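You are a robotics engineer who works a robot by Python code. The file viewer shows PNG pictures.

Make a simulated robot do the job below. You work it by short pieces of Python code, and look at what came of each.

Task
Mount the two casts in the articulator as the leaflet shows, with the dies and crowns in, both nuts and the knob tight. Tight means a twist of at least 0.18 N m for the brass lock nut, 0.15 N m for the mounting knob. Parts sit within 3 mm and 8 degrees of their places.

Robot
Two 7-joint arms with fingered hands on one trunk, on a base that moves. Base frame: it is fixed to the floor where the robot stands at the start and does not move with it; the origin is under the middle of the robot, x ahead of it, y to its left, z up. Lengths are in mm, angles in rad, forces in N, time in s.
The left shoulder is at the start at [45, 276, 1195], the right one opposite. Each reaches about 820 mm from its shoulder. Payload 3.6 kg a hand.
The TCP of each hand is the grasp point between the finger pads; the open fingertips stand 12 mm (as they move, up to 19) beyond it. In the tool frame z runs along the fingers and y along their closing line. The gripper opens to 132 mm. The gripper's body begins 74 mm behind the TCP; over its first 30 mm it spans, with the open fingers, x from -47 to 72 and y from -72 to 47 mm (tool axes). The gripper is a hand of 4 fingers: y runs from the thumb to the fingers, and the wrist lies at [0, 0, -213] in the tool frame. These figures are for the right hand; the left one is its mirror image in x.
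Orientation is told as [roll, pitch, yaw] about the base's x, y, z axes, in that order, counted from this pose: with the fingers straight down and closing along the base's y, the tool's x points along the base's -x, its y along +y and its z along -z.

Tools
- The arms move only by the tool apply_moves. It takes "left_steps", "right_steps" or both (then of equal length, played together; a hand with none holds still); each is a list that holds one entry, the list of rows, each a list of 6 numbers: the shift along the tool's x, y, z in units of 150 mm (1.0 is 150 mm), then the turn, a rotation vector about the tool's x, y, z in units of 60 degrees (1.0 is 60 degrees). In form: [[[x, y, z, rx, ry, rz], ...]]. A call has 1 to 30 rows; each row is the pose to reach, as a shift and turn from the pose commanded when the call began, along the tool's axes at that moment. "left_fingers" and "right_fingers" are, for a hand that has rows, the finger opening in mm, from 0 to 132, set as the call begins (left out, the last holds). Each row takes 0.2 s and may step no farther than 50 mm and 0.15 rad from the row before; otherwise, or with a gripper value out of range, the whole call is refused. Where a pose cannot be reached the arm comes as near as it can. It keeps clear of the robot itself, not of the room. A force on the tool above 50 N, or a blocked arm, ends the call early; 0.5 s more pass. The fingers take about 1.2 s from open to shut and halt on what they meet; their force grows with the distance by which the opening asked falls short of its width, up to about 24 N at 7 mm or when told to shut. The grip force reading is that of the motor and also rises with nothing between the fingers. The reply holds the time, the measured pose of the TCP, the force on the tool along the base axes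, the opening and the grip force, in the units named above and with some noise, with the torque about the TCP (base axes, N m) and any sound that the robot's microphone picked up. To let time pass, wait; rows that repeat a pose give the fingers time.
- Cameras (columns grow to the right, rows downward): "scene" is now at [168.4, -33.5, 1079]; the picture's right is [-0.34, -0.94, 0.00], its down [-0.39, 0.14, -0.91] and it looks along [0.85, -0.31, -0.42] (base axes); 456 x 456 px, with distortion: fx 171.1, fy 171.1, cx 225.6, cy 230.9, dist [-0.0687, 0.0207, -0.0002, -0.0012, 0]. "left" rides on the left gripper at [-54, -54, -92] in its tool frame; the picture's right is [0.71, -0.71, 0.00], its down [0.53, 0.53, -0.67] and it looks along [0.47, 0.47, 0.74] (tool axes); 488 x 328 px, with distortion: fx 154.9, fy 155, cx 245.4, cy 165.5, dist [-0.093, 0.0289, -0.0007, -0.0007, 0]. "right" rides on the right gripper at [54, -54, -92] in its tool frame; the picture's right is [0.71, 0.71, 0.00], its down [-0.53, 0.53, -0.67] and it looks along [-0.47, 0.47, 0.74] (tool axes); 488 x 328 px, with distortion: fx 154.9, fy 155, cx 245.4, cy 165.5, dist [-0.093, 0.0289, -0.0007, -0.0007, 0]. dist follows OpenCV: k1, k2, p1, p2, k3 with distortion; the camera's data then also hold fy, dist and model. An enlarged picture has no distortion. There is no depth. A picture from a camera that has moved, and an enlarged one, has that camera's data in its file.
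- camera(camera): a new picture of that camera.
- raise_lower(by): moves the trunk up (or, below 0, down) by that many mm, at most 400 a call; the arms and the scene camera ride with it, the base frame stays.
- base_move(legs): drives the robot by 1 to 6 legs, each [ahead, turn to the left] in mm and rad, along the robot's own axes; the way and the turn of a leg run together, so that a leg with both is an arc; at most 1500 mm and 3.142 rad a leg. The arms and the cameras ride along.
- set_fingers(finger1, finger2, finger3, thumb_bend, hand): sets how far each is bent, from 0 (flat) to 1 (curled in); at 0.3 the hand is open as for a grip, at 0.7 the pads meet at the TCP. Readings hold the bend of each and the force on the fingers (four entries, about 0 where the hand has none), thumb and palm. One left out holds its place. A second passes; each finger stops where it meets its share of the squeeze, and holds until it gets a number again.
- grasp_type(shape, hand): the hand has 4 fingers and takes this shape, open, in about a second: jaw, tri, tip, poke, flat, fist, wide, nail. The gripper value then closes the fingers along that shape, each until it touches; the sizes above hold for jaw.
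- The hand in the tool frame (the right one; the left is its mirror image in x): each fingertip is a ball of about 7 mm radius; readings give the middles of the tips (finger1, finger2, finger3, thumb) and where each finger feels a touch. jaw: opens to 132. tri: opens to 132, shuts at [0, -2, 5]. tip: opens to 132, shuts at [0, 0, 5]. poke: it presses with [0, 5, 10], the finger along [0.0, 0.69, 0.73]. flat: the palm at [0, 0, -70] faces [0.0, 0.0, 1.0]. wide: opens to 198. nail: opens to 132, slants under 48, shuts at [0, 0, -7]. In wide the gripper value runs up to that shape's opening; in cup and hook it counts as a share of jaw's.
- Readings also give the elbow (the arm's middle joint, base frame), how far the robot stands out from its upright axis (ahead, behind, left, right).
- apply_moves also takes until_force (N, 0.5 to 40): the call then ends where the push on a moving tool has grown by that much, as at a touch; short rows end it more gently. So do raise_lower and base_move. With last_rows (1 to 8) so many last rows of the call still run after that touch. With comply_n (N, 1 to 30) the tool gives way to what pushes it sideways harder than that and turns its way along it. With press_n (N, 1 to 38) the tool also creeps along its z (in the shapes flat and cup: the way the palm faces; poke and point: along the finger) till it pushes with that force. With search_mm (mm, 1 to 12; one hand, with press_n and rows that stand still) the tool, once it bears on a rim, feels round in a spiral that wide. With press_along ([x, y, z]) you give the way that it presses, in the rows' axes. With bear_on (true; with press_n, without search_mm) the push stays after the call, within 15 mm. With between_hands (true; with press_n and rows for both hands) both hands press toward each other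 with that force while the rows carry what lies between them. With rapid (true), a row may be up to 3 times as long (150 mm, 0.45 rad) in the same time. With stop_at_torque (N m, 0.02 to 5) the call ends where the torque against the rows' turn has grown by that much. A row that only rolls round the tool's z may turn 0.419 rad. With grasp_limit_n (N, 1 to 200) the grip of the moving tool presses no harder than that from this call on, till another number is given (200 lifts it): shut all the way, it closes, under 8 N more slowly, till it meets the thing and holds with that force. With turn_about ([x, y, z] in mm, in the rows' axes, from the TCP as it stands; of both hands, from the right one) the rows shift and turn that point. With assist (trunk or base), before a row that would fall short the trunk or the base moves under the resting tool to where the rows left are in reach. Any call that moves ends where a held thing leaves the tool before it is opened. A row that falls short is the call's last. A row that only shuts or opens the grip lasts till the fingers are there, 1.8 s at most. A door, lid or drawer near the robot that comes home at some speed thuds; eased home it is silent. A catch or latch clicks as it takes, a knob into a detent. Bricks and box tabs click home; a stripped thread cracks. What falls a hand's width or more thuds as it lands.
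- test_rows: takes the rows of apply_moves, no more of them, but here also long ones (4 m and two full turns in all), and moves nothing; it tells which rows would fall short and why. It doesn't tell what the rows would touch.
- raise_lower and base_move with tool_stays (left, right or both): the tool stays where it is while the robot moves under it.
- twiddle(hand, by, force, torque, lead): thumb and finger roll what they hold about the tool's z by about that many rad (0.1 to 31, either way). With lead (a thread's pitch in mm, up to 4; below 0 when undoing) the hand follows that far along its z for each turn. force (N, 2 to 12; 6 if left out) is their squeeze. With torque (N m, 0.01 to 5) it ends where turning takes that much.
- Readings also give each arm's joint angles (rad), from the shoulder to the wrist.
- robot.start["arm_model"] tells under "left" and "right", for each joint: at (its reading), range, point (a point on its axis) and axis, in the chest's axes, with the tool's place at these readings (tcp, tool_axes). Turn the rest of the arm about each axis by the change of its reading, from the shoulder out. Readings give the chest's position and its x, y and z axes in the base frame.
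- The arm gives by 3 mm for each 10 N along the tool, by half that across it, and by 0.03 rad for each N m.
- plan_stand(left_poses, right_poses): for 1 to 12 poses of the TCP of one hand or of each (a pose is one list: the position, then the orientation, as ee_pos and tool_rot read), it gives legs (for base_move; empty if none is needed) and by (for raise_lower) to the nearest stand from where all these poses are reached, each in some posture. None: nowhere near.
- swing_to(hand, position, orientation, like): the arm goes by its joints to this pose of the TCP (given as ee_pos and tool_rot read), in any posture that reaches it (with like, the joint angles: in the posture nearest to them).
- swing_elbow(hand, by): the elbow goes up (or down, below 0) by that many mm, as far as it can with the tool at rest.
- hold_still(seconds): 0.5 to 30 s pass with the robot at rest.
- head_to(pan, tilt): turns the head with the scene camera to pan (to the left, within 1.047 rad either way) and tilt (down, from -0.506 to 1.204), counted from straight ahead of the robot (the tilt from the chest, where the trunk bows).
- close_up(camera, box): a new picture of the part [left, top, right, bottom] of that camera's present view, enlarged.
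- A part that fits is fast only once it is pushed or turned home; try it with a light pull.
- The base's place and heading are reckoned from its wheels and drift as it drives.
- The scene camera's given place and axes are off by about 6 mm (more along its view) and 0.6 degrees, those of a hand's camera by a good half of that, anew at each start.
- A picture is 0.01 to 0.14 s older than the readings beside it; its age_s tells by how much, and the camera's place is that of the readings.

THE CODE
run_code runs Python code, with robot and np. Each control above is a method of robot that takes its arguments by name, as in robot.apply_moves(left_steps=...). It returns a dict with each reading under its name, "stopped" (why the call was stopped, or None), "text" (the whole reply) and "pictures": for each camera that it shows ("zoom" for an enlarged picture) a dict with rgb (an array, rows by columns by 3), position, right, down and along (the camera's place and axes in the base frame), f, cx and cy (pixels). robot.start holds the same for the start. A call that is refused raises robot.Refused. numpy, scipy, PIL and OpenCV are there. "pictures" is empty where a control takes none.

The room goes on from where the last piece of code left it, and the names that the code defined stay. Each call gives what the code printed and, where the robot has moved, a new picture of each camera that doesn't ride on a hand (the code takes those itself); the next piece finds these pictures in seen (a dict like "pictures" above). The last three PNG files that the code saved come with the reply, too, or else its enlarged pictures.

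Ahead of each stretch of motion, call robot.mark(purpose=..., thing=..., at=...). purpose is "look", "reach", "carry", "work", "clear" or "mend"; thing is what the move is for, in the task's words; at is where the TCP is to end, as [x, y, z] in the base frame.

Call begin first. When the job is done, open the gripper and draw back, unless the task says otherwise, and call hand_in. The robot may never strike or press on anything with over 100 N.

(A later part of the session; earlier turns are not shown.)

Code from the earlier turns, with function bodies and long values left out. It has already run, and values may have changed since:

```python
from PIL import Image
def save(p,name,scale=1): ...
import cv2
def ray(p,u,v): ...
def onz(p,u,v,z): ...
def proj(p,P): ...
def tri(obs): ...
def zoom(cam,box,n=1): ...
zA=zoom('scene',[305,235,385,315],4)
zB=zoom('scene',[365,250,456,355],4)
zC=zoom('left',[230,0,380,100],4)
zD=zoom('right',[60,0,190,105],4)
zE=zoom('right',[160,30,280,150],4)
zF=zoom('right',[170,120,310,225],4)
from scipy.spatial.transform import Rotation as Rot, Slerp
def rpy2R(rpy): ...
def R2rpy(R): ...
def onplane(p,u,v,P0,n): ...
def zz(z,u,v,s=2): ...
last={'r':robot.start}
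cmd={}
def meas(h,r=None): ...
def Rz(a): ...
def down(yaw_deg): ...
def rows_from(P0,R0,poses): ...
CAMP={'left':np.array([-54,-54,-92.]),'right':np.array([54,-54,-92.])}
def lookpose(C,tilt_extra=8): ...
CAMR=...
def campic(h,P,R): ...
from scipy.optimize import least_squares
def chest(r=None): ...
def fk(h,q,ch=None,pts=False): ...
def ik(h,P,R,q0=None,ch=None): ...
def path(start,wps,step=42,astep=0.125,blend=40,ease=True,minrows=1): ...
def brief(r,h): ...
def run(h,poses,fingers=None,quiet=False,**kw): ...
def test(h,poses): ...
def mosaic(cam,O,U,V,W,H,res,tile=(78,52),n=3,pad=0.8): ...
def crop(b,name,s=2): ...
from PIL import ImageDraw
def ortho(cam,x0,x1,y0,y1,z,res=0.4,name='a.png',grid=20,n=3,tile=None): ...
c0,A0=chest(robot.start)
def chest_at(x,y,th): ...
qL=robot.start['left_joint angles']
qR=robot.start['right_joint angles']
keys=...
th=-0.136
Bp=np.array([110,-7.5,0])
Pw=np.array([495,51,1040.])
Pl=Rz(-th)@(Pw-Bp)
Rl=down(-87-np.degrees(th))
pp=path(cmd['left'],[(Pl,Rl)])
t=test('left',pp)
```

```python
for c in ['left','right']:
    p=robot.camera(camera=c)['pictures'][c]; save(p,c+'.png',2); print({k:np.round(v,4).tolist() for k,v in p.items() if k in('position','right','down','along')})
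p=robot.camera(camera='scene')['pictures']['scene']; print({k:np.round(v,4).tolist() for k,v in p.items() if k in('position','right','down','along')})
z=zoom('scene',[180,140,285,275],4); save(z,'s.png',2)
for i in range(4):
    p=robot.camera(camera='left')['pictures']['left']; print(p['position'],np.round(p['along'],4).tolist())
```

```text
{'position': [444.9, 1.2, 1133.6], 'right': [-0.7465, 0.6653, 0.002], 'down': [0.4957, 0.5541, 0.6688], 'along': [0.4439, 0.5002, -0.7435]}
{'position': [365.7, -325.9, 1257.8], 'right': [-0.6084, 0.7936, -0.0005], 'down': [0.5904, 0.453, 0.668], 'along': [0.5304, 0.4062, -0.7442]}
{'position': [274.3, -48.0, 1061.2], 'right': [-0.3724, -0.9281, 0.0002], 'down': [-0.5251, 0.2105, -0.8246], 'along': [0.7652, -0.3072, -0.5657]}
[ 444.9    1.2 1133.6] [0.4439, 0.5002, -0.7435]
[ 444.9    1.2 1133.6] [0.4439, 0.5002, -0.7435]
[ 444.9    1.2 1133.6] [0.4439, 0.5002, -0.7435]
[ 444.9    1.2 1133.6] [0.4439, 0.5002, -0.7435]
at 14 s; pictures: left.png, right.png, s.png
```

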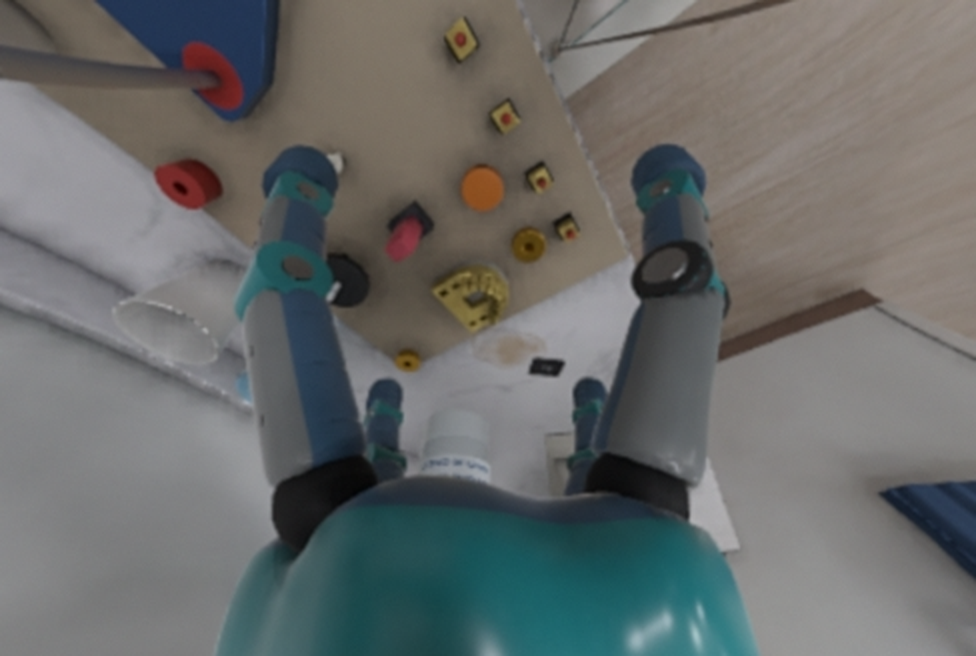

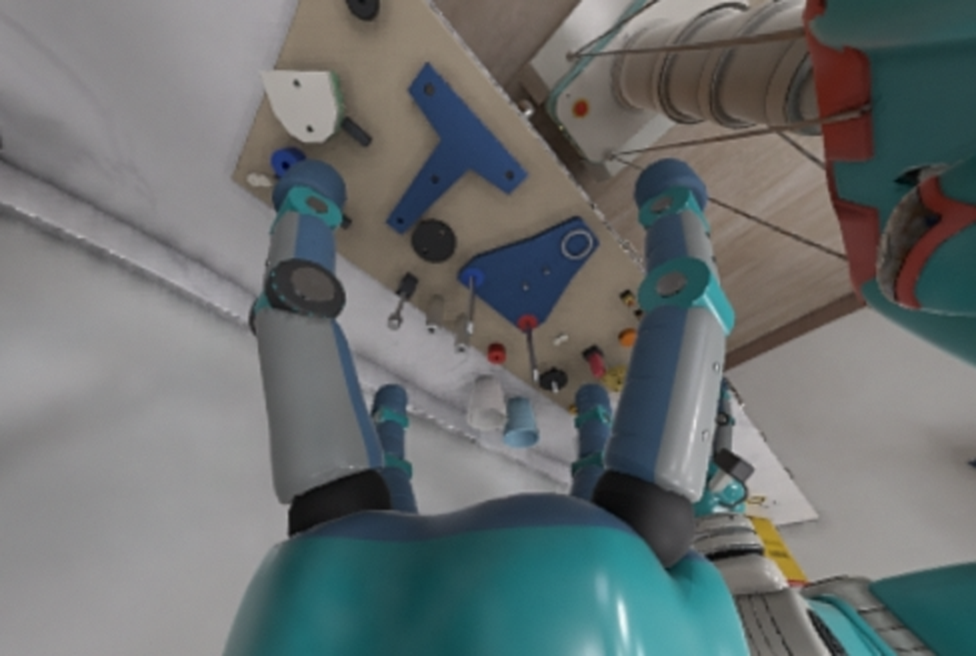

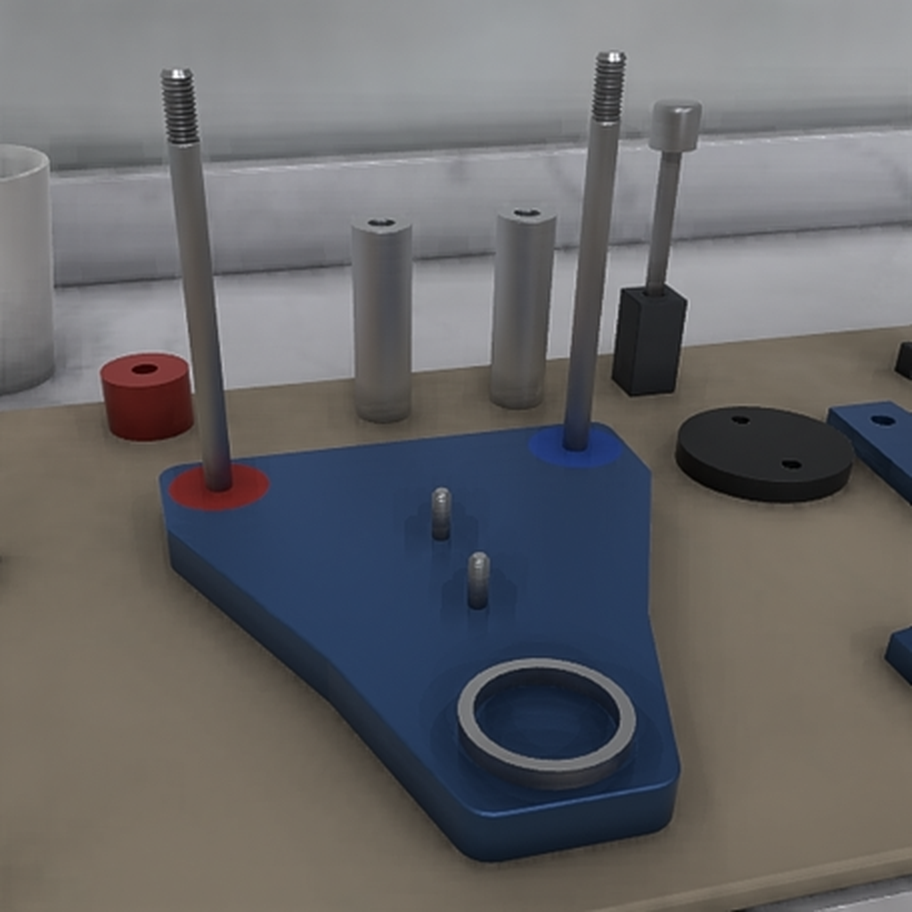

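```python
import time, datetime
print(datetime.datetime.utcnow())
from scipy.ndimage import map_coordinates, gaussian_filter
from scipy.optimize import minimize
CAL={c:np.zeros(6) for c in ['scene','left','right']}
def cal(z,c=None):
    c=CAL[z['cam']] if c is None else c
    A=np.array([z['right'],z['down'],z['along']],float).T; u,_,vt=np.linalg.svd(A); A=u@vt
    o=dict(z); o['position']=np.array(z['position'])+A@c[:3]; B=A@Rot.from_rotvec(c[3:]/300).as_matrix()
    o['right'],o['down'],o['along']=B.T; return o
def wide(cam):
    p=dict(robot.camera(camera=cam)['pictures'][cam]); p['cam']=cam; return p
def grab(cam,C,half=25,n=2,p=None):
    p=p or wide(cam); hh,ww=p['rgb'].shape[:2]; pc=cal(p)
    C=np.array(C,float); u,v=proj(pc,C)[0]
    if (C-pc['position'])@pc['along']<10 or not(0<u<ww and 0<v<hh): return None
    E=proj(pc,C+half*np.array([[1,0,0],[-1,0,0],[0,1,0],[0,-1,0],[0,0,1],[0,0,-1],[.7,.7,0],[-.7,.7,0],[.7,-.7,0],[-.7,-.7,0]]))
    du,dv=np.abs(E-[u,v]).max(0); k=min(1,max(2*du/ww,2*dv/hh,1/6.5)); w,h=ww*k,hh*k
    a=min(max(u-w/2,0),ww-w); b=min(max(v-h/2,0),hh-h)
    z=zoom(cam,[a,b,a+w,b+h],n); z['cam']=cam; return z
def samp(z,X,img=None):
    uv=proj(z,X.reshape(-1,3)); img=z['rgb'].astype(float) if img is None else img
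    return np.stack([map_coordinates(img[...,k],[uv[:,1],uv[:,0]],order=1,mode='nearest') for k in range(3)],-1).reshape(X.shape[:-1]+(3,))
def fitcirc(z,C,r,win=6,dr=1.5,arc=None):
    "z already corrected; returns centre on plane C[2], radius, score"
    img=np.sqrt(gaussian_filter(z['rgb'].astype(np.float32),(0.7,0.7,0))+4); C=np.array(C,float)
    mmpp=np.linalg.norm(C-z['position'])/z['f']; e=max(0.25,mmpp*1.0)
    res=0.2; R_=r+dr+win+2; g=np.arange(-R_,R_+res/2,res); X=np.stack(np.broadcast_arrays(C[0]+g[:,None],C[1]+g[None,:],C[2]),-1)
    O=samp(z,X,img).astype(np.float32)
    th=np.linspace(0,2*np.pi,72,endpoint=False) if arc is None else np.radians(np.linspace(*arc,60)); cs=np.stack([np.cos(th),np.sin(th)],1)
    def score(p,e):
        p=np.atleast_2d(p); out=[]
        a=(p[:,None,:2]+(p[:,2,None,None]+e)*cs+R_)/res; b=(p[:,None,:2]+(p[:,2,None,None]-e)*cs+R_)/res
        d=np.stack([map_coordinates(O[...,k],[a[...,0],a[...,1]],order=1,mode='nearest')-map_coordinates(O[...,k],[b[...,0],b[...,1]],order=1,mode='nearest') for k in range(3)],-1)
        return np.sqrt(np.linalg.norm(d,axis=-1)+0.05).mean(1)
    st=0.5; gg=np.arange(-win,win+.01,st); Pg=np.array([(a,b,c) for a in gg for b in gg for c in r+np.arange(-dr,dr+.01,st)])
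    s=score(Pg,max(e,0.5)); p0=Pg[s.argmax()]
    o=minimize(lambda p:-score(p if dr>0 else [p[0],p[1],r],e)[0],p0,method='Nelder-Mead',options=dict(initial_simplex=p0+np.vstack([np.zeros(3),0.3*np.eye(3)]),xatol=0.02,fatol=1e-4))
    return np.array([C[0]+o.x[0],C[1]+o.x[1],C[2]]),(o.x[2] if dr>0 else r),-o.fun
def circ(C,r,n=48): t=np.linspace(0,2*np.pi,n+1); return np.array(C,float)+r*np.stack([np.cos(t),np.sin(t),0*t],1)
def thumb(z,curves,C,half,size=200,label='',dots=True):
    uv=proj(z,C)[0]; k=half*z['f']/((np.array(C)-z['position'])@z['along']); s=size/(2*k)
    M_=np.float32([[s,0,size/2-s*uv[0]],[0,s,size/2-s*uv[1]]]); im=cv2.warpAffine(z['rgb'],M_,(size,size),flags=cv2.INTER_CUBIC)
    im=(255*(im/255.)**0.75).astype(np.uint8)
    for cv in curves:
        q=(proj(z,cv)-uv)*s+size/2
        if dots:
            for a in q: cv2.circle(im,(int(a[0]*16),int(a[1]*16)),12,(0,255,0),-1,cv2.LINE_AA,4)
        else: cv2.polylines(im,[np.int32(q*16)],False,(0,255,0),1,cv2.LINE_AA,4)
    cv2.putText(im,label,(2,12),0,0.42,(255,255,0),1,cv2.LINE_AA); return im
def sheet(ims,name='a.png',cols=7):
    ims=list(ims); cols=min(cols,len(ims))
    while len(ims)%cols: ims.append(np.zeros_like(ims[0]))
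    Image.fromarray(np.vstack([np.hstack(ims[i:i+cols]) for i in range(0,len(ims),cols)])).save(name)
LM={'orange':([495,53,903],16),'nutN':([495,116,904],14),'nutF':([678,131,904],14),'redmark':([565,-103,906],15),'bluemark':([550,-212,906],15),'ring':([434,-140,911],19),
'redcol':([648,-93,911],14.5),'bluecol':([553,-450,911],14.5),'lplate':([546,-276,898],28),'knob':([392,-437,905],14),'uplate':([648,28,905],26)}
vis={'scene':list(LM),'left':['orange','nutN','nutF','redmark','redcol'],'right':['redmark','bluemark','ring','redcol','lplate','knob','uplate']}
t0=time.time(); Z1={}; ims=[]
for c in vis:
    p=wide(c)
    for k in vis[c]:
        z=grab(c,LM[k][0],LM[k][1]+12,3,p); Z1[c,k]=z
print(time.time()-t0)
F1={}
for (c,k),z in Z1.items():
    C,r,s=fitcirc(cal(z),*LM[k],win=12 if c=='scene' else 8); F1[c,k]=(C,r,s); print(c,k,C,round(r,1),round(s,2))
    ims.append(thumb(cal(z),[circ(C,r,24)],C,r+10,label=c+' '+k))
sheet(ims)
```

```text
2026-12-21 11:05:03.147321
23.48256754875183
scene orange [499.1  50.7 903. ] 15.2 1.27
scene nutN [500.8 108.6 904. ] 13.8 1.43
scene nutF [686.3 129.6 904. ] 14.2 1.46
scene redmark [ 567.5 -106.3  906. ] 14.5 1.35
scene bluemark [ 552.3 -215.5  906. ] 14.6 0.77
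scene ring [ 434.5 -143.4  911. ] 18.5 2.15
scene redcol [ 651.6 -101.4  911. ] 15.1 1.63
scene bluecol [ 554.3 -456.8  911. ] 15.0 1.62
scene lplate [ 546.3 -284.   898. ] 28.2 1.24
scene knob [ 389.5 -441.2  905. ] 13.0 1.82
scene uplate [651.3  22.4 905. ] 26.9 1.15
left orange [496.7  50.9 903. ] 15.0 1.32
left nutN [499.2 109.3 904. ] 13.5 1.43
left nutF [683.9 130.9 904. ] 13.8 1.48
left redmark [ 569.  -105.3  906. ] 14.6 1.97
left redcol [ 652.2 -100.1  911. ] 15.1 1.87
right redmark [570.4 -99.7 906. ] 14.7 1.51
right bluemark [ 555.8 -209.6  906. ] 14.6 0.99
right ring [ 437.  -138.6  911. ] 18.6 2.33
right redcol [653.8 -93.  911. ] 15.1 1.52
right lplate [ 547.1 -277.1  898. ] 29.4 1.49
Traceback (most recent call last):
  File "code22", line 67, in <module>
    C,r,s=fitcirc(cal(z),*LM[k],win=12 if c=='scene' else 8); F1[c,k]=(C,r,s); print(c,k,C,round(r,1),round(s,2))
                  ~~~^^^
  File "code22", line 8, in cal
    c=CAL[z['cam']] if c is None else c
          ~^^^^^^^
TypeError: 'NoneType' object is not subscriptable
at 14 s; pictures: 259_zoom.png, 260_zoom.png, 261_zoom.png
```

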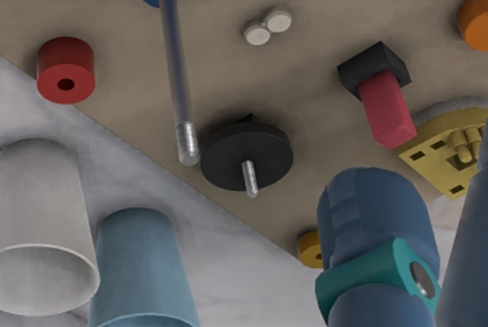

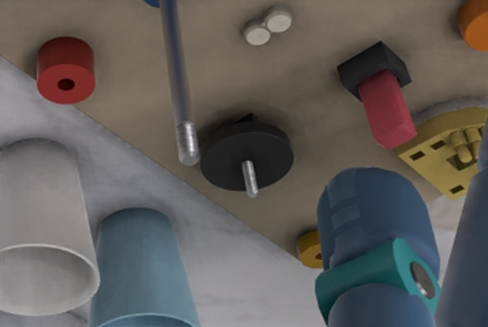

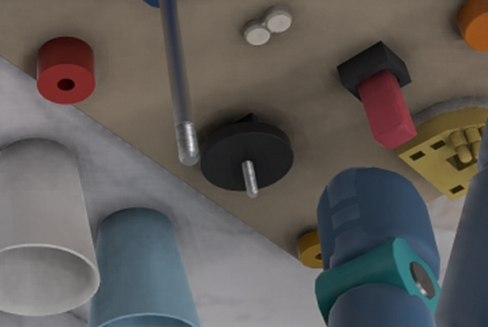

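```python
Z1={k:v for k,v in Z1.items() if v is not None}
LM.update({'armA':([428,-252,898],4.5),'armB':([413,-361,898],4.5),'armC':([481,-315,898],3.8),'armD':([558,-304,898],3.8),'sl1':([628,-177,961],8.5),'sl2':([622,-226,961],8.5),'uc1':([502,-437,929],3),'uc2':([474,-456,929],3),
 'd1':([467,116,916],2.6),'d2':([461,71,916],2.6),'d3':([455,27,916],2.6),'d4':([449,-17,916],2.6),'postR':([565,-104,1019],2.6),'postB':([550,-213,1019],2.6)})
more={'scene':['armA','armB','armC','armD','sl1','sl2','uc1','uc2','d1','d2','d3','d4','postR','postB'],'left':['d1','d2','d3','d4'],'right':['armA','armB','armC','armD','sl1','sl2','uc1','uc2','d4','postR','postB']}
for c in more:
    p=wide(c)
    for k in more[c]: Z1[c,k]=grab(c,LM[k][0],18,3,p)
ims=[]
for (c,k),z in Z1.items():
    if (c,k) not in F1: F1[c,k]=fitcirc(cal(z),*LM[k],win=9,dr=1.0)
    C,r,s=F1[c,k]; ims.append(thumb(cal(z),[circ(C,r,16)],C,r+10,size=160,label=c+' '+k))
sheet(ims,cols=9)
print([(k,np.round(v[0],1).tolist(),round(v[1],1)) for k,v in F1.items() if k[1] in more['scene']])
```

```text
[(('scene', 'armA'), [426.6, -258.8, 898.0], np.float64(4.7)), (('scene', 'armB'), [410.9, -368.8, 898.0], np.float64(4.6)), (('scene', 'armC'), [478.8, -322.2, 898.0], np.float64(4.0)), (('scene', 'armD'), [554.3, -312.8, 898.0], np.float64(2.3)), (('scene', 'sl1'), [620.4, -174.8, 961.0], np.float64(6.8)), (('scene', 'sl2'), [613.7, -222.9, 961.0], np.float64(7.0)), (('scene', 'uc1'), [492.7, -429.6, 929.0], np.float64(2.8)), (('scene', 'uc2'), [465.9, -449.1, 929.0], np.float64(2.7)), (('scene', 'd1'), [460.3, 110.1, 916.0], np.float64(3.1)), (('scene', 'd2'), [454.4, 66.8, 916.0], np.float64(3.2)), (('scene', 'd3'), [448.2, 23.4, 916.0], np.float64(3.1)), (('scene', 'd4'), [442.2, -19.8, 916.0], np.float64(3.1)), (('scene',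 'postR'), [548.0, -103.0, 1019.0], np.float64(3.3)), (('scene', 'postB'), [538.4, -207.3, 1019.0], np.float64(3.1)), (('left', 'd1'), [466.4, 114.6, 916.0], np.float64(3.7)), (('left', 'd2'), [460.4, 70.5, 916.0], np.float64(3.4)), (('left', 'd3'), [454.4, 26.3, 916.0], np.float64(3.2)), (('left', 'd4'), [452.9, -13.6, 916.0], np.float64(2.4)), (('right', 'armA'), [428.5, -251.9, 898.0], np.float64(4.8)), (('right', 'armB'), [414.0, -362.1, 898.0], np.float64(4.8)), (('right', 'armC'), [481.5, -314.9, 898.0], np.float64(4.2)), (('right', 'armD'), [552.4, -308.6, 898.0], np.float64(3.1)), (('right', 'sl1'), [626.2, -175.5, 961.0], np.float64(7.2)), (('right', 'sl2'), [619.5, -225.1, 961.0], np.float64(7.2)), (('right', 'uc1'), [502.2, -434.2, 929.0], np.float64(3.0)), (('right', 'uc2'), [474.6, -454.0, 929.0], np.float64(3.0)), (('right', 'd4'), [448.4, -17.3, 916.0], np.float64(3.1)), (('right', 'postR'), [562.2, -106.0, 1019.0], np.float64(2.1)), (('right', 'postB'), [540.7, -218.0, 1019.0], np.float64(1.8))]
at 14 s; pictures: a.png
```

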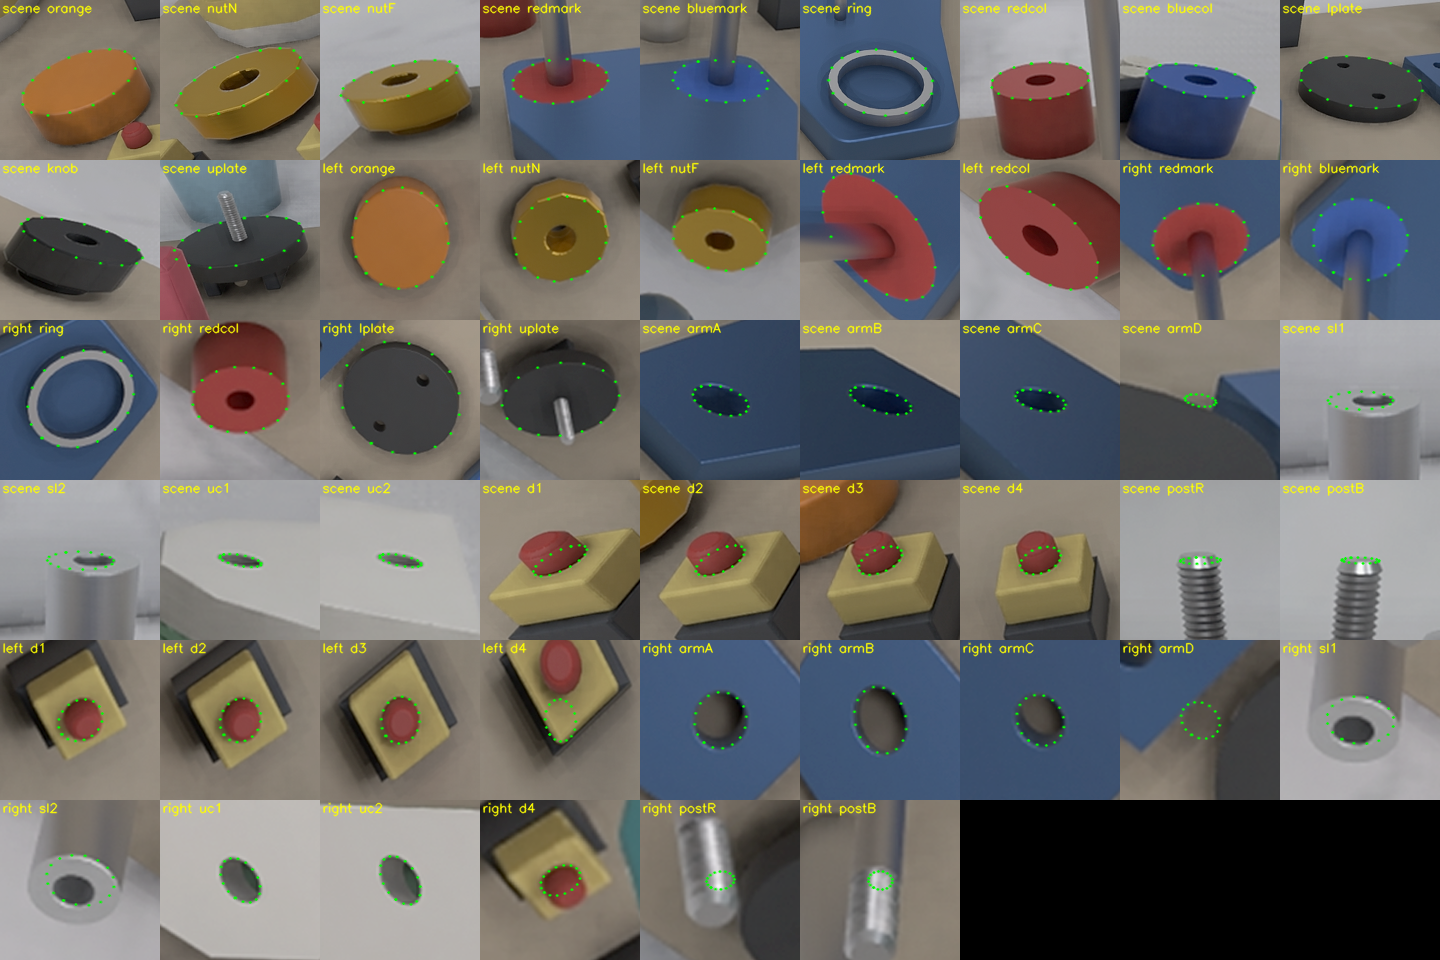

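```python
keys1=list(Z1)
def pick1(x,y):
    i=int(y//160)*9+int(x//160); k=keys1[i]; z=Z1[k]; C,r,_=F1[k]; zc=cal(z,np.zeros(6))
    uv=proj(zc,C)[0]; kk=(r+10)*zc['f']/((C-zc['position'])@zc['along']); s=160/(2*kk)
    return z,*((np.array([x%160,y%160])-80)/s+uv)
OBS=[]  # (landmark, picture, u, v, sigma_px, epoch)
good={'scene':['orange','nutN','nutF','redmark','bluemark','ring','redcol','bluecol','armA','armB','armC','uc1','uc2','knob'],'left':['orange','nutN','nutF','redmark','redcol'],'right':['redmark','bluemark','ring','redcol','armA','armB','armC','uc1','uc2']}
for c in good:
    for k in good[c]: z=Z1[c,k]; OBS.append((k,z,*proj(cal(z,np.zeros(6)),F1[c,k][0])[0],0.7,1))
man={'sl1':[(1374,400),(1373,731)],'sl2':[(93,561),(73,890)],'postR':[(1198,555),(710,913)],'postB':[(1359,561),(866,947)],'d1':[(550,540),(84,722)],'d2':[(712,539),(240,722)],'d3':[(873,539),(402,721)],'d4':[(1037,539),(562,662),(568,894)],
 'lp1':[(1343,65),(378,427)],'lp2':[(1379,97),(423,380)],'stud':[(227,194),(569,440)]}
for k in man:
    for xy in man[k]: OBS.append((k,*pick1(*xy),1.0,1))
for z,c in [(zA,'scene'),(zB,'scene'),(zC,'left'),(zD,'right'),(zE,'right'),(zF,'right')]: z['cam']=c
X={k:np.array(v[0],float) for k,v in LM.items()}; X.update(lp1=np.array([564,-277,898.]),lp2=np.array([530,-277,898.]),stud=np.array([650,25,925.]))
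ims=[]
for z,ks in [(zA,['orange','nutN','nutF']),(zB,['orange']),(zC,['orange','nutN']),(zD,['uc1','uc2','bluecol','armB']),(zE,['armA','armB','armC','ring']),(zF,['ring','redmark','bluemark','redcol','orange','nutN','nutF'])]:
    for k in ks:
        C,r,s=fitcirc(cal(z),*LM[k],win=10,dr=1.0); OBS.append((k,z,*proj(cal(z),C)[0],0.7,0)); ims.append(thumb(cal(z),[circ(C,r,16)],C,r+10,size=130,label=z['cam']+' '+k))
sheet(ims,cols=11)
for k,z,u,v in [('d1',zA,203,494),('d2',zA,515,625),('d3',zB,280,485),('d4',zB,698,662),('d1',zC,403,542),('d2',zC,545,439),('d3',zC,708,320),('d4',zC,897,184),('stud',zB,324,58),('postR',zF,378,471),('postB',zF,167,324),('sl1',zF,181,359),('sl2',zF,91,295)]: OBS.append((k,z,u/2,v/2,1.0,0))
PSIG={}
def BA(verbose=True,extra=None):
    names=sorted({o[0] for o in OBS}); cams=['scene','left','right']; pics={}
    for o in OBS: pics.setdefault((o[1]['cam'],tuple(np.round(o[1]['position'],1))),len(pics))
    def unpack(x): return {c:x[6*i:6*i+6] for i,c in enumerate(cams)},x[18:21],{k:x[21+3*i:24+3*i] for i,k in enumerate(names)},x[21+3*len(names):].reshape(-1,6)
    def f(x):
        Cc,d,Xs,Pn=unpack(x); r=[]
        for k,z,u,v,s,ep in OBS:
            P=Xs[k]
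            if ep==0: P=Rz(d[2]/500)@P+np.r_[d[:2],0]
            r.append((proj(cal(z,Cc[z['cam']]+Pn[pics[z['cam'],tuple(np.round(z['position'],1))]]),P)[0]-[u,v])/s)
        r.append(Cc['scene']/np.array([4,4,7,2.5,2.5,2.5])); r.append(Cc['left']/np.array([2.2,2.2,4,1.4,1.4,1.4])); r.append(Cc['right']/np.array([2.2,2.2,4,1.4,1.4,1.4])); r.append(d/5); r.append(Pn.ravel()/0.25)
        if extra: r.append(extra(Xs))
        return np.concatenate(r)
    x0=np.concatenate([CAL[c] for c in cams]+[np.zeros(3)]+[X[k] for k in names]+[np.zeros(6*len(pics))])
    s=least_squares(f,x0,loss='soft_l1',x_scale='jac',max_nfev=25); Cc,d,Xs,Pn=unpack(s.x)
    CAL.update({c:Cc[c].copy() for c in cams}); X.update({k:v.copy() for k,v in Xs.items()})
    e=np.linalg.norm(s.fun[:2*len(OBS)].reshape(-1,2),axis=1); sd=np.sqrt(np.diag(np.linalg.pinv(s.jac.T@s.jac)))
    if verbose:
        for i,c in enumerate(cams): print(c,CAL[c],'+-',sd[6*i:6*i+6])
        print('drift',d,'rms',np.sqrt((e**2).mean()).round(2),'bad',[(OBS[i][0],OBS[i][1]['cam'],OBS[i][5],round(e[i],1)) for i in np.where(e>2)[0]])
        print({k:X[k].round(1).tolist() for k in names})
def flat(Xs): return np.array([Xs['armA'][2]-Xs['armB'][2],Xs['armA'][2]-Xs['armC'][2],Xs['redmark'][2]-Xs['bluemark'][2],Xs['redcol'][2]-Xs['bluecol'][2],Xs['nutN'][2]-Xs['nutF'][2],Xs['d1'][2]-Xs['d4'][2],*(Xs['postR']-Xs['redmark'])[:2],*(Xs['postB']-Xs['bluemark'])[:2],Xs['postR'][2]-Xs['postB'][2]])/0.15
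t0=time.time(); BA(extra=flat); print(time.time()-t0)
```

```text
scene [-2.   0.3 -0.1 -0.3 -0.6 -0.6] +- [1.1 1.8 1.3 0.6 0.7 0.5]
left [ 0.1  0.   0.9 -0.   0.9  0.6] +- [1.1 1.4 1.8 0.9 0.8 0.9]
right [ 0.1 -0.8  0.3  0.7 -0.1  0.5] +- [1.5 1.6 2.1 0.8 0.7 0.7]
drift [-1.7  0.6  0.1] rms 2.54 bad [('bluemark', 'scene', 1, np.float64(5.9)), ('knob', 'scene', 1, np.float64(3.1)), ('redmark', 'left', 1, np.float64(4.3)), ('bluemark', 'right', 1, np.float64(3.7)), ('sl1', 'right', 1, np.float64(2.5)), ('postR', 'scene', 1, np.float64(2.4)), ('postR', 'right', 1, np.float64(2.4)), ('postB', 'scene', 1, np.float64(5.9)), ('postB', 'right', 1, np.float64(3.3)), ('d4', 'scene', 1, np.float64(2.0)), ('stud', 'right', 1, np.float64(4.0)), ('nutF', 'scene', 0, np.float64(2.4)), ('nutN', 'left', 0, np.float64(3.3)), ('bluemark', 'right', 0, np.float64(16.0)), ('d1', 'scene', 0, np.float64(5.2)), ('d2', 'scene', 0, np.float64(4.5)), ('sl1', 'right', 0, np.float64(4.5))]
{'armA': [426.2, -253.8, 898.9], 'armB': [411.5, -363.1, 898.9], 'armC': [478.5, -316.5, 898.9], 'bluecol': [555.2, -451.6, 911.3], 'bluemark': [551.3, -212.3, 906.5], 'd1': [465.9, 117.0, 915.5], 'd2': [460.3, 72.7, 915.5], 'd3': [454.0, 28.2, 915.5], 'd4': [447.8, -16.2, 915.5], 'knob': [391.1, -438.2, 904.8], 'lp1': [562.3, -280.7, 899.1], 'lp2': [527.6, -275.7, 899.0], 'nutF': [681.3, 131.4, 905.1], 'nutN': [498.4, 110.2, 905.1], 'orange': [495.5, 52.0, 905.2], 'postB': [551.2, -212.3, 1017.1], 'postR': [566.7, -102.8, 1017.1], 'redcol': [649.7, -97.3, 911.3], 'redmark': [566.8, -102.7, 906.5], 'ring': [435.1, -140.4, 910.7], 'sl1': [623.6, -174.7, 959.8], 'sl2': [621.8, -226.0, 957.8], 'stud': [641.3, 23.0, 930.3], 'uc1': [500.8, -436.5, 924.9], 'uc2': [473.1, -456.3, 925.0]}
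49.01239371299744
at 14 s; pictures: a.png
```

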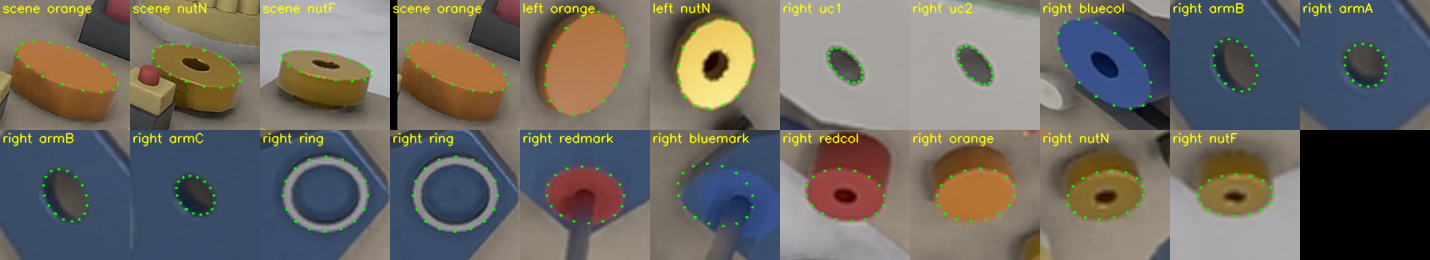

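```python
OBS=[o for o in OBS if not(o[0]=='bluemark' and o[5]==0)]
def BA(verbose=True,extra=None,pn=0.25,show=True):
    names=sorted({o[0] for o in OBS}); cams=['scene','left','right']; pics={}
    pi=np.array([pics.setdefault((o[1]['cam'],tuple(np.round(o[1]['position'],1))),len(pics)) for o in OBS])
    ci=np.array([cams.index(o[1]['cam']) for o in OBS]); li=np.array([names.index(o[0]) for o in OBS]); ep=np.array([o[5]==0 for o in OBS])
    z0=[cal(o[1],np.zeros(6)) for o in OBS]; A=np.array([np.array([z['right'],z['down'],z['along']]).T for z in z0]); Pp=np.array([z['position'] for z in z0])
    ff=np.array([z['f'] for z in z0]); tgt=np.array([[o[2]-o[1]['cx'],o[3]-o[1]['cy']] for o in OBS]); sg=np.array([o[4] for o in OBS]); nl=len(names)
    def f(x):
        Cc=x[:18].reshape(3,6); d=x[18:21]; Xs=x[21:21+3*nl].reshape(-1,3); Pn=x[21+3*nl:].reshape(-1,6)
        P=Xs[li].copy(); P[ep]=P[ep]@Rz(d[2]/500).T+np.r_[d[:2],0]
        c=Cc[ci]+Pn[pi]; q=np.einsum('nji,nj->ni',A,P-Pp)-c[:,:3]; q=Rot.from_rotvec(-c[:,3:]/300).apply(q)
        r=[((q[:,:2]/q[:,2:]*ff[:,None]-tgt)/sg[:,None]).ravel(),Cc[0]/np.array([4,4,7,2.5,2.5,2.5]),Cc[1]/np.array([2.2,2.2,4,1.4,1.4,1.4]),Cc[2]/np.array([2.2,2.2,4,1.4,1.4,1.4]),d/6,Pn.ravel()/pn]
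        if extra: r.append(extra(dict(zip(names,Xs))))
        return np.concatenate(r)
    x=np.concatenate([CAL[c] for c in cams]+[np.zeros(3)]+[X[k] for k in names]+[np.zeros(6*len(pics))]); no=2*len(OBS)
    for it in range(10):
        r=f(x); J=np.stack([(f(x+1e-4*e)-r)/1e-4 for e in np.eye(len(x))],1); w=np.ones(len(r))
        if it>1: w[:no]=np.repeat(1/np.sqrt(1+(np.linalg.norm(r[:no].reshape(-1,2),axis=1)/2)**2),2)
        Hs=(J*w[:,None]).T@(J*w[:,None])+1e-4*np.eye(len(x)); x=x-np.linalg.solve(Hs,J.T@(w*w*r))
    r=f(x); e=np.linalg.norm(r[:no].reshape(-1,2),axis=1); sd=np.sqrt(np.diag(np.linalg.inv(Hs)))
    CAL.update({c:x[6*i:6*i+6].copy() for i,c in enumerate(cams)}); X.update({k:x[21+3*i:24+3*i].copy() for i,k in enumerate(names)})
    if verbose:
        for i,c in enumerate(cams): print(c,CAL[c],'+-',sd[6*i:6*i+6])
        print('drift',x[18:21],'median',np.median(e).round(2),'bad',[(OBS[i][0],OBS[i][1]['cam'],OBS[i][5],float(e[i].round(1))) for i in np.where(e>2.5)[0]])
        if show: print({k:X[k].round(1).tolist() for k in names})
t0=time.time(); BA(extra=flat); print(time.time()-t0)
```

```text
scene [ 0.1  0.3 -3.1  0.4 -0.7 -0.8] +- [0.9 1.6 1.  0.5 0.5 0.4]
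left [ 1.2  0.3 -1.9  0.   0.5  0.3] +- [0.9 1.2 1.6 0.8 0.6 0.7]
right [-0.2 -1.7 -5.1  0.9 -1.   0.8] +- [1.3 1.4 1.7 0.6 0.6 0.6]
drift [-0.6  1.1 -1.5] median 0.49 bad [('orange', 'scene', 1, 3.5), ('nutN', 'left', 1, 3.4), ('sl1', 'right', 1, 2.6), ('postB', 'right', 1, 3.5), ('d1', 'scene', 0, 2.5), ('sl1', 'right', 0, 3.8)]
{'armA': [424.3, -256.5, 900.8], 'armB': [409.3, -366.5, 900.7], 'armC': [476.8, -319.7, 900.8], 'bluecol': [554.0, -455.9, 913.1], 'bluemark': [551.9, -214.5, 907.3], 'd1': [464.3, 116.3, 916.7], 'd2': [458.6, 71.8, 916.7], 'd3': [452.3, 27.0, 916.8], 'd4': [446.2, -17.7, 916.7], 'knob': [388.6, -440.0, 907.3], 'lp1': [561.3, -283.9, 900.9], 'lp2': [526.4, -278.8, 900.7], 'nutF': [680.1, 130.4, 907.0], 'nutN': [496.2, 108.8, 907.0], 'orange': [494.0, 50.8, 906.8], 'postB': [551.9, -214.5, 1018.4], 'postR': [566.9, -104.8, 1018.5], 'redcol': [649.2, -99.2, 913.1], 'redmark': [566.9, -104.8, 907.3], 'ring': [433.5, -142.6, 912.0], 'sl1': [623.5, -177.4, 961.6], 'sl2': [621.2, -228.9, 959.9], 'stud': [639.4, 21.8, 932.5], 'uc1': [499.0, -440.4, 927.1], 'uc2': [471.1, -460.3, 927.2]}
0.38636326789855957
at 14 s; pictures: none, as the robot has not moved
```

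```python
AX=-7.7
def hand(r,h): 
    print('tips',r[h+'_fingertips'],'forces',r[h+'_finger forces'],{k:v for k,v in r.items() if k.startswith(h) and 'touch' in k})
robot.mark(purpose='reach',thing='orange incisal table',at=[494,51,909])
r=run('left',path(cmd['left'],[([494,50.8,940],down(-87))],step=30),fingers=46); hand(r,'left')
p=wide('left'); save(p,'a.png',2)
zs=grab('scene',[494,51,920],45); save(zs,'b.png',1.5)
```

```text
t=15.0 left P=[495.2  50.6 939.7] rpy=[ -0.1   0.1 -86.8] F=[-0.1, 0.1, 0.4] T=[0.03, 0.02, 0.0] open=60.0 grip=0.0 q=[1.43, 0.74, -1.34, 2.01, -1.62, 1.48, -1.4] stopped=None
   left joints allow a turn about the tool's z of: [1.571, -4.363]
tips [[-33.4, -0.6, 4.8], [-0.2, 33.2, 5.7], [33.1, 0.3, 5.9], [0.2, -42.2, 6.3]] forces [0.0, 0.0, 0.0, 0.0, 0.1, 0.1] {}
at 15 s; pictures: scene, a.png, b.png
```

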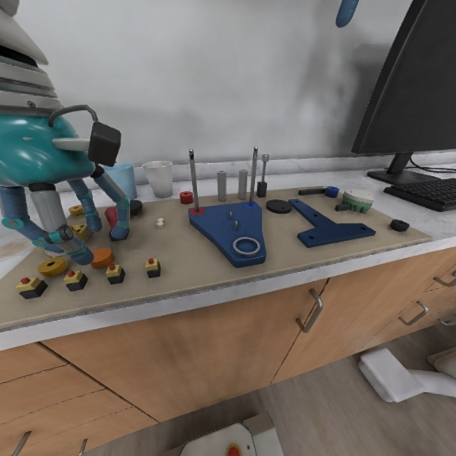

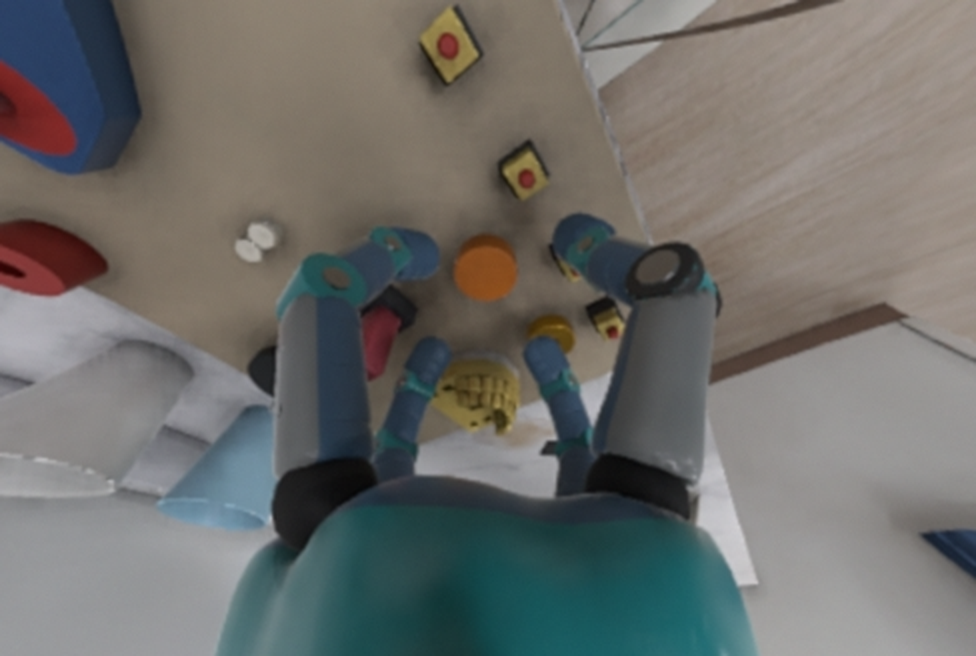

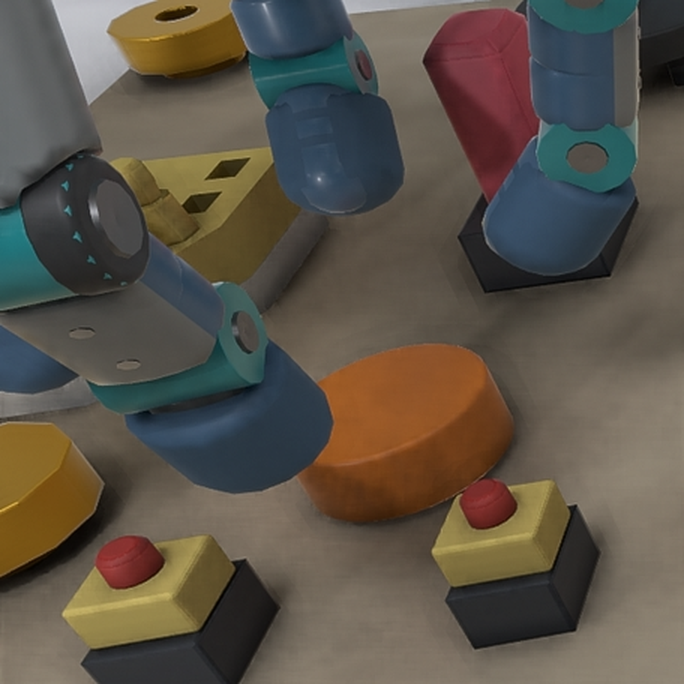

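```python
r=robot.camera(camera='left'); print(list(r.keys())); print(r['text'][:1500])
zs=zoom('scene',[0,110,160,270],2); zs['cam']='scene'; save(zs,'a.png',2)
zl_=zoom('left',[125,90,375,258],2); zl_['cam']='left'; save(zl_,'b.png',2)
```

```text
['stopped', 'text', 'taken', 'pictures']
taken
at 15 s; pictures: a.png, b.png
```

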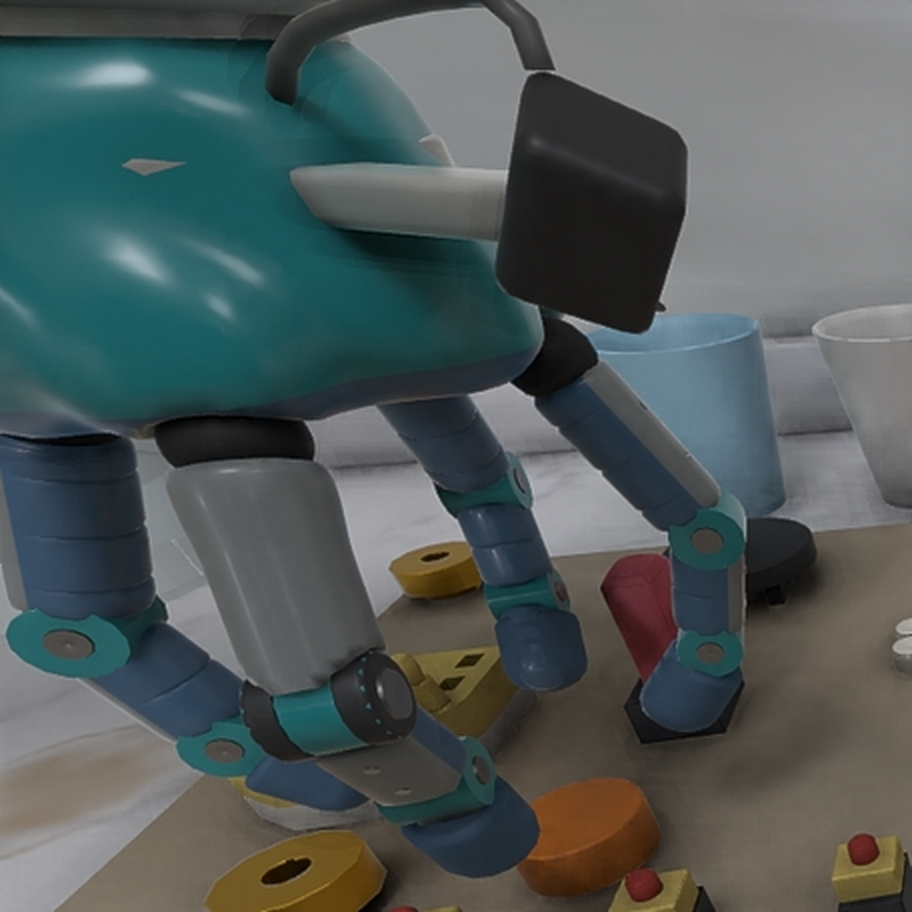

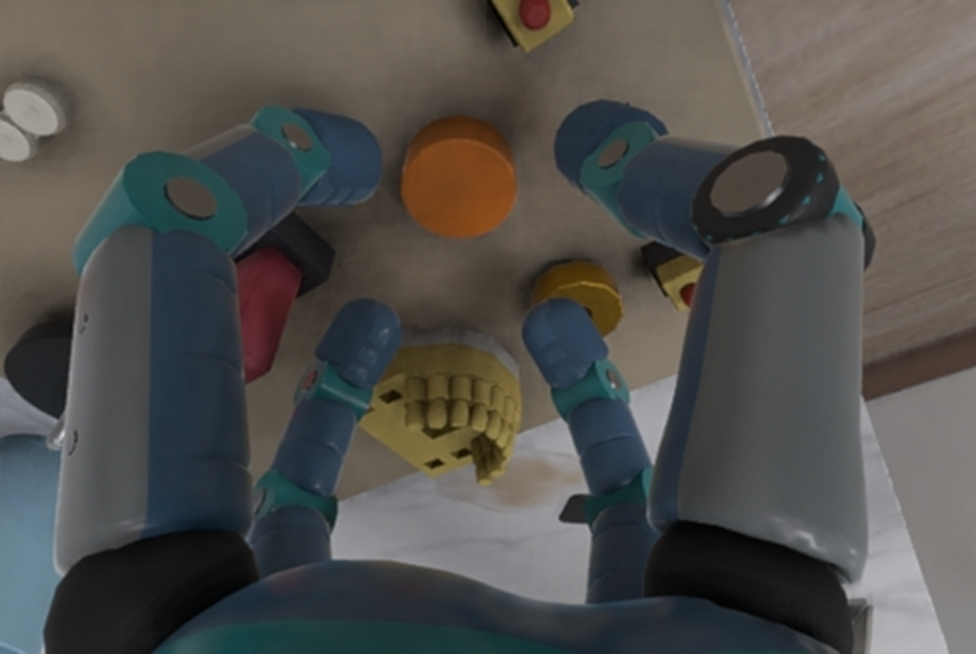

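```python
def T(*obs,s=2): return tri([(cal(z),u/s,v/s) for z,u,v in obs])
def handpose(z):
    A=np.array([z['right'],z['down'],z['along']]); R=A.T@np.linalg.inv(CAMR[z['cam']].T); u,_,vt=np.linalg.svd(R); R=u@vt
    return np.array(z['position'])-R@CAMP[z['cam']],R
P,R=handpose(zl_); print(P,np.degrees(R2rpy(R)))
for nme,a,b in [('f1 knuckle',(708,540),(190,197)),('f1 dip',(710,653),(297,136)),('f2 dip',(560,595),(307,383)),('f2 knuckle',(520,482),(260,497)),('th knuckle',(392,692),(748,182)),('th dip',(481,770),(613,153)),('f1 tip',(668,705),(350,157)),('f2 tip',(543,660),(367,330))]:
    Q,e=T((zs,*a),(zl_,*b)); print(nme,R.T@(Q-P),e)
print('key top',T((zs,645,560),(zl_,257,355)))
# add this view to the calibration
def addobs(cam,ks,half=14,win=2.5,size=130,n=2,rad=None):
    p=wide(cam); ims=[]; new=[]
    for k in ks:
        r0=RAD[k]; z=grab(cam,X[k],r0+8,n,p)
        if z is None: continue
        C,r,s=fitcirc(cal(z),X[k],r0,win=win,dr=0.5); new.append((k,z,*proj(cal(z),C)[0],0.7*max(1,z['f']/np.linalg.norm(C-z['position'])/4),1))
        print(cam,k,C-X[k],round(r,2),round(s,2)); ims.append(thumb(cal(z),[circ(C,r,16)],C,r+6,size=size,label=cam+' '+k))
    return new,ims
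RAD={'orange':15,'nutN':13.7,'nutF':13.7,'redmark':14.6,'bluemark':14.6,'ring':18.5,'redcol':15,'bluecol':15,'armA':4.7,'armB':4.7,'armC':4.1,'uc1':2.9,'uc2':2.9,'d1':1.7,'d2':1.7,'d3':1.7,'d4':1.7,'lp1':2.7,'lp2':2.7,'sl1':4,'sl2':4}
new,ims=addobs('left',['orange','d3','d4','redmark','redcol'],size=200); sheet(ims)
```

```text
[493.1  50.8 938.8] [ -0.1   0.1 -86.8]
f1 knuckle [-51.4  -7.3 -36.7] [0.2, 0.2]
f1 dip [-43.4  -6.7  -9. ] [0.3, 0.3]
f2 dip [-4.5 49.1 -5.6] [0.2, 0.2]
f2 knuckle [ -7.6  49.6 -36.7] [0.4, 0.4]
th knuckle [ -7.4 -54.7 -38.1] [0.5, 0.5]
th dip [ -6.5 -41.5 -12.2] [0.3, 0.3]
f1 tip [-31.   -2.2   4.9] [1.3, 1.3]
f2 tip [ 0.4 33.4  4.7] [0.6, 0.6]
key top (array([526.7,  25.4, 957.8]), [2.8, 2.8])
left orange [-0.2 -0.3  0. ] 14.85 1.37
left d3 [-0.3  0.5  0. ] 2.23 1.32
left d4 [-0.3 -0.8  0. ] 2.32 1.36
left redcol [-1.   0.2  0. ] 14.71 1.43
at 15 s; pictures: a.png
```

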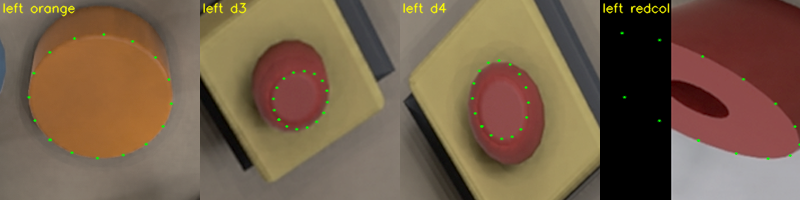

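```python
OBS+= [o for o in new if o[0] in('orange',)]
VIEW=[]
def view(items,name='a.png',size=440,cols=3,dots=False,ticks=True):
    "items: (z,C,half[,curves[,label]]); remembers the transforms for pk()"
    global VIEW,VS; VIEW=[]; ims=[]; VS=(size,min(cols,len(items)))
    for it in items:
        z,C,half=it[:3]; cv=it[3] if len(it)>3 else []; zc=cal(z); C=np.array(C,float)
        ims.append(thumb(zc,cv,C,half,size,label=it[4] if len(it)>4 else z['cam'],dots=dots))
        uv=proj(zc,C)[0]; k=half*zc['f']/((C-zc['position'])@zc['along']); VIEW.append((z,uv,size/(2*k)))
    sheet(ims,name,cols)
def pk(x,y):
    size,cols=VS; z,uv,s=VIEW[int(y//size)*cols+int(x//size)]; return (z,*((np.array([x%size,y%size])-size/2)/s+uv))
def TP(*xy):
    Q,e=tri([(cal(z),u,v) for z,u,v in [pk(*a) for a in xy]]); return Q,e
def PZ(xy,zz_):
    z,u,v=pk(*xy); return onz(cal(z),u,v,zz_)
Kc=[562,42,920]
zk=[grab(c,Kc,40,3) for c in ['scene','right']]
view([(zk[0],Kc,36),(zk[1],Kc,36),(zB,Kc,36),(zF,Kc,36),(Z1['left','orange'],Kc,36),(zl_,Kc,36)])
```

```text
at 15 s; pictures: a.png
```

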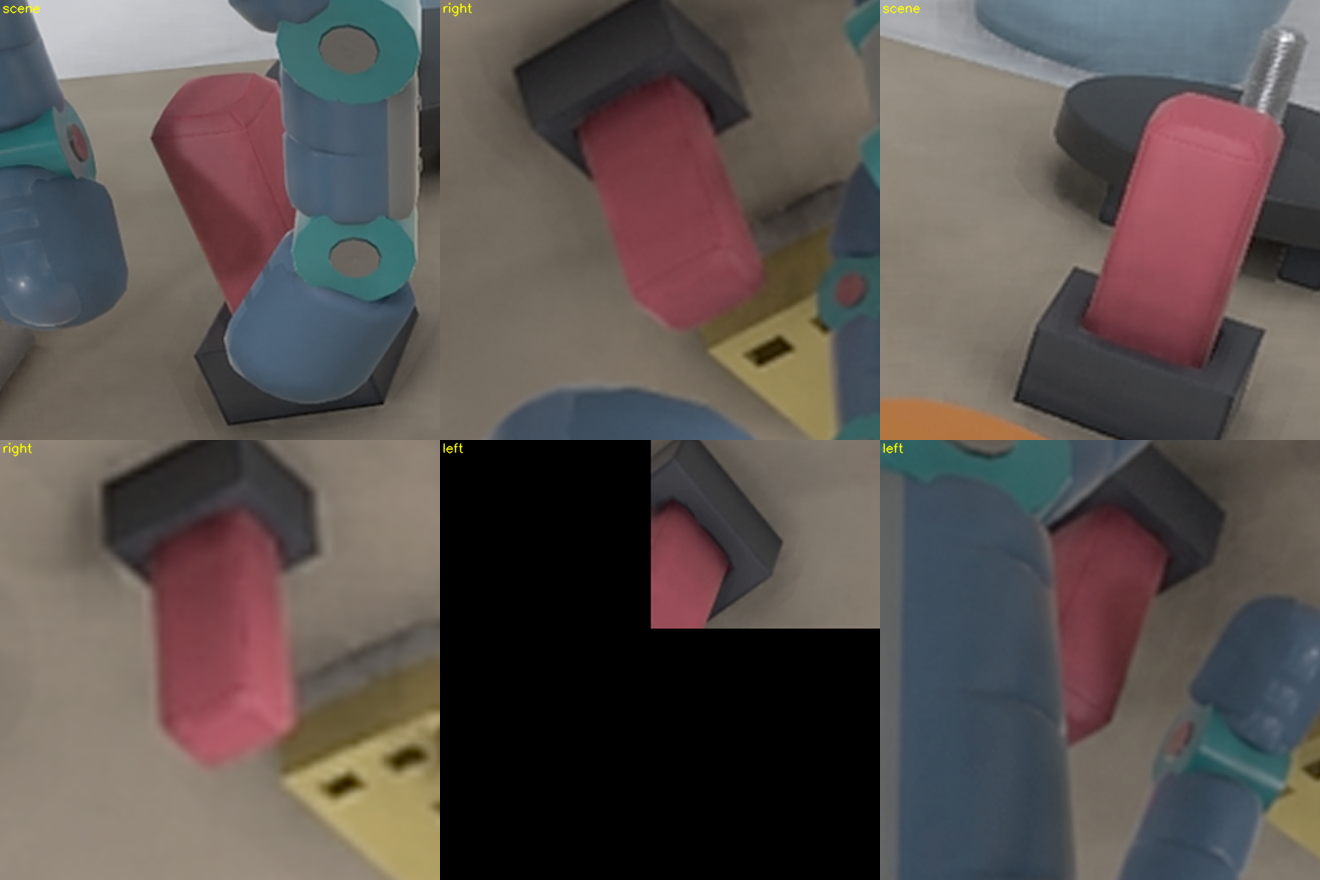

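```python
print('top centre',TP((222,90),(705,292),(1215,115),(230,735)))
print('holder front-right bottom',TP((383,403),(657,-3),(240,436)))
print('holder front-left bottom',PZ((227,422),893),PZ((1016,401),893))
print('holder front-left top',TP((195,355),(750,115),(1037,329),(320,552)))
print('holder rear-right top',TP((530,127),(1263,330),(108,547)))
print('holder front-right top',TP((668,51),(1240,395),(243,482)))
```

```text
top centre (array([554. ,  32.9, 945.2]), [0.9, 0.3, 0.8, 0.6])
holder front-right bottom (array([673.7,  84.6, 809.7]), [24.2, 18.0, 6.8])
holder front-left bottom [543.8  47.6 893. ] [543.6  46.2 893. ]
holder front-left top (array([542.9,  46.7, 906.9]), [0.5, 0.9, 0.4, 0.9])
holder rear-right top (array([566.4,  20.1, 907.3]), [0.8, 0.1, 0.8])
holder front-right top (array([540.2,  23.3, 907.8]), [1.3, 0.5, 1.1])
at 15 s; pictures: none, as the robot has not moved
```

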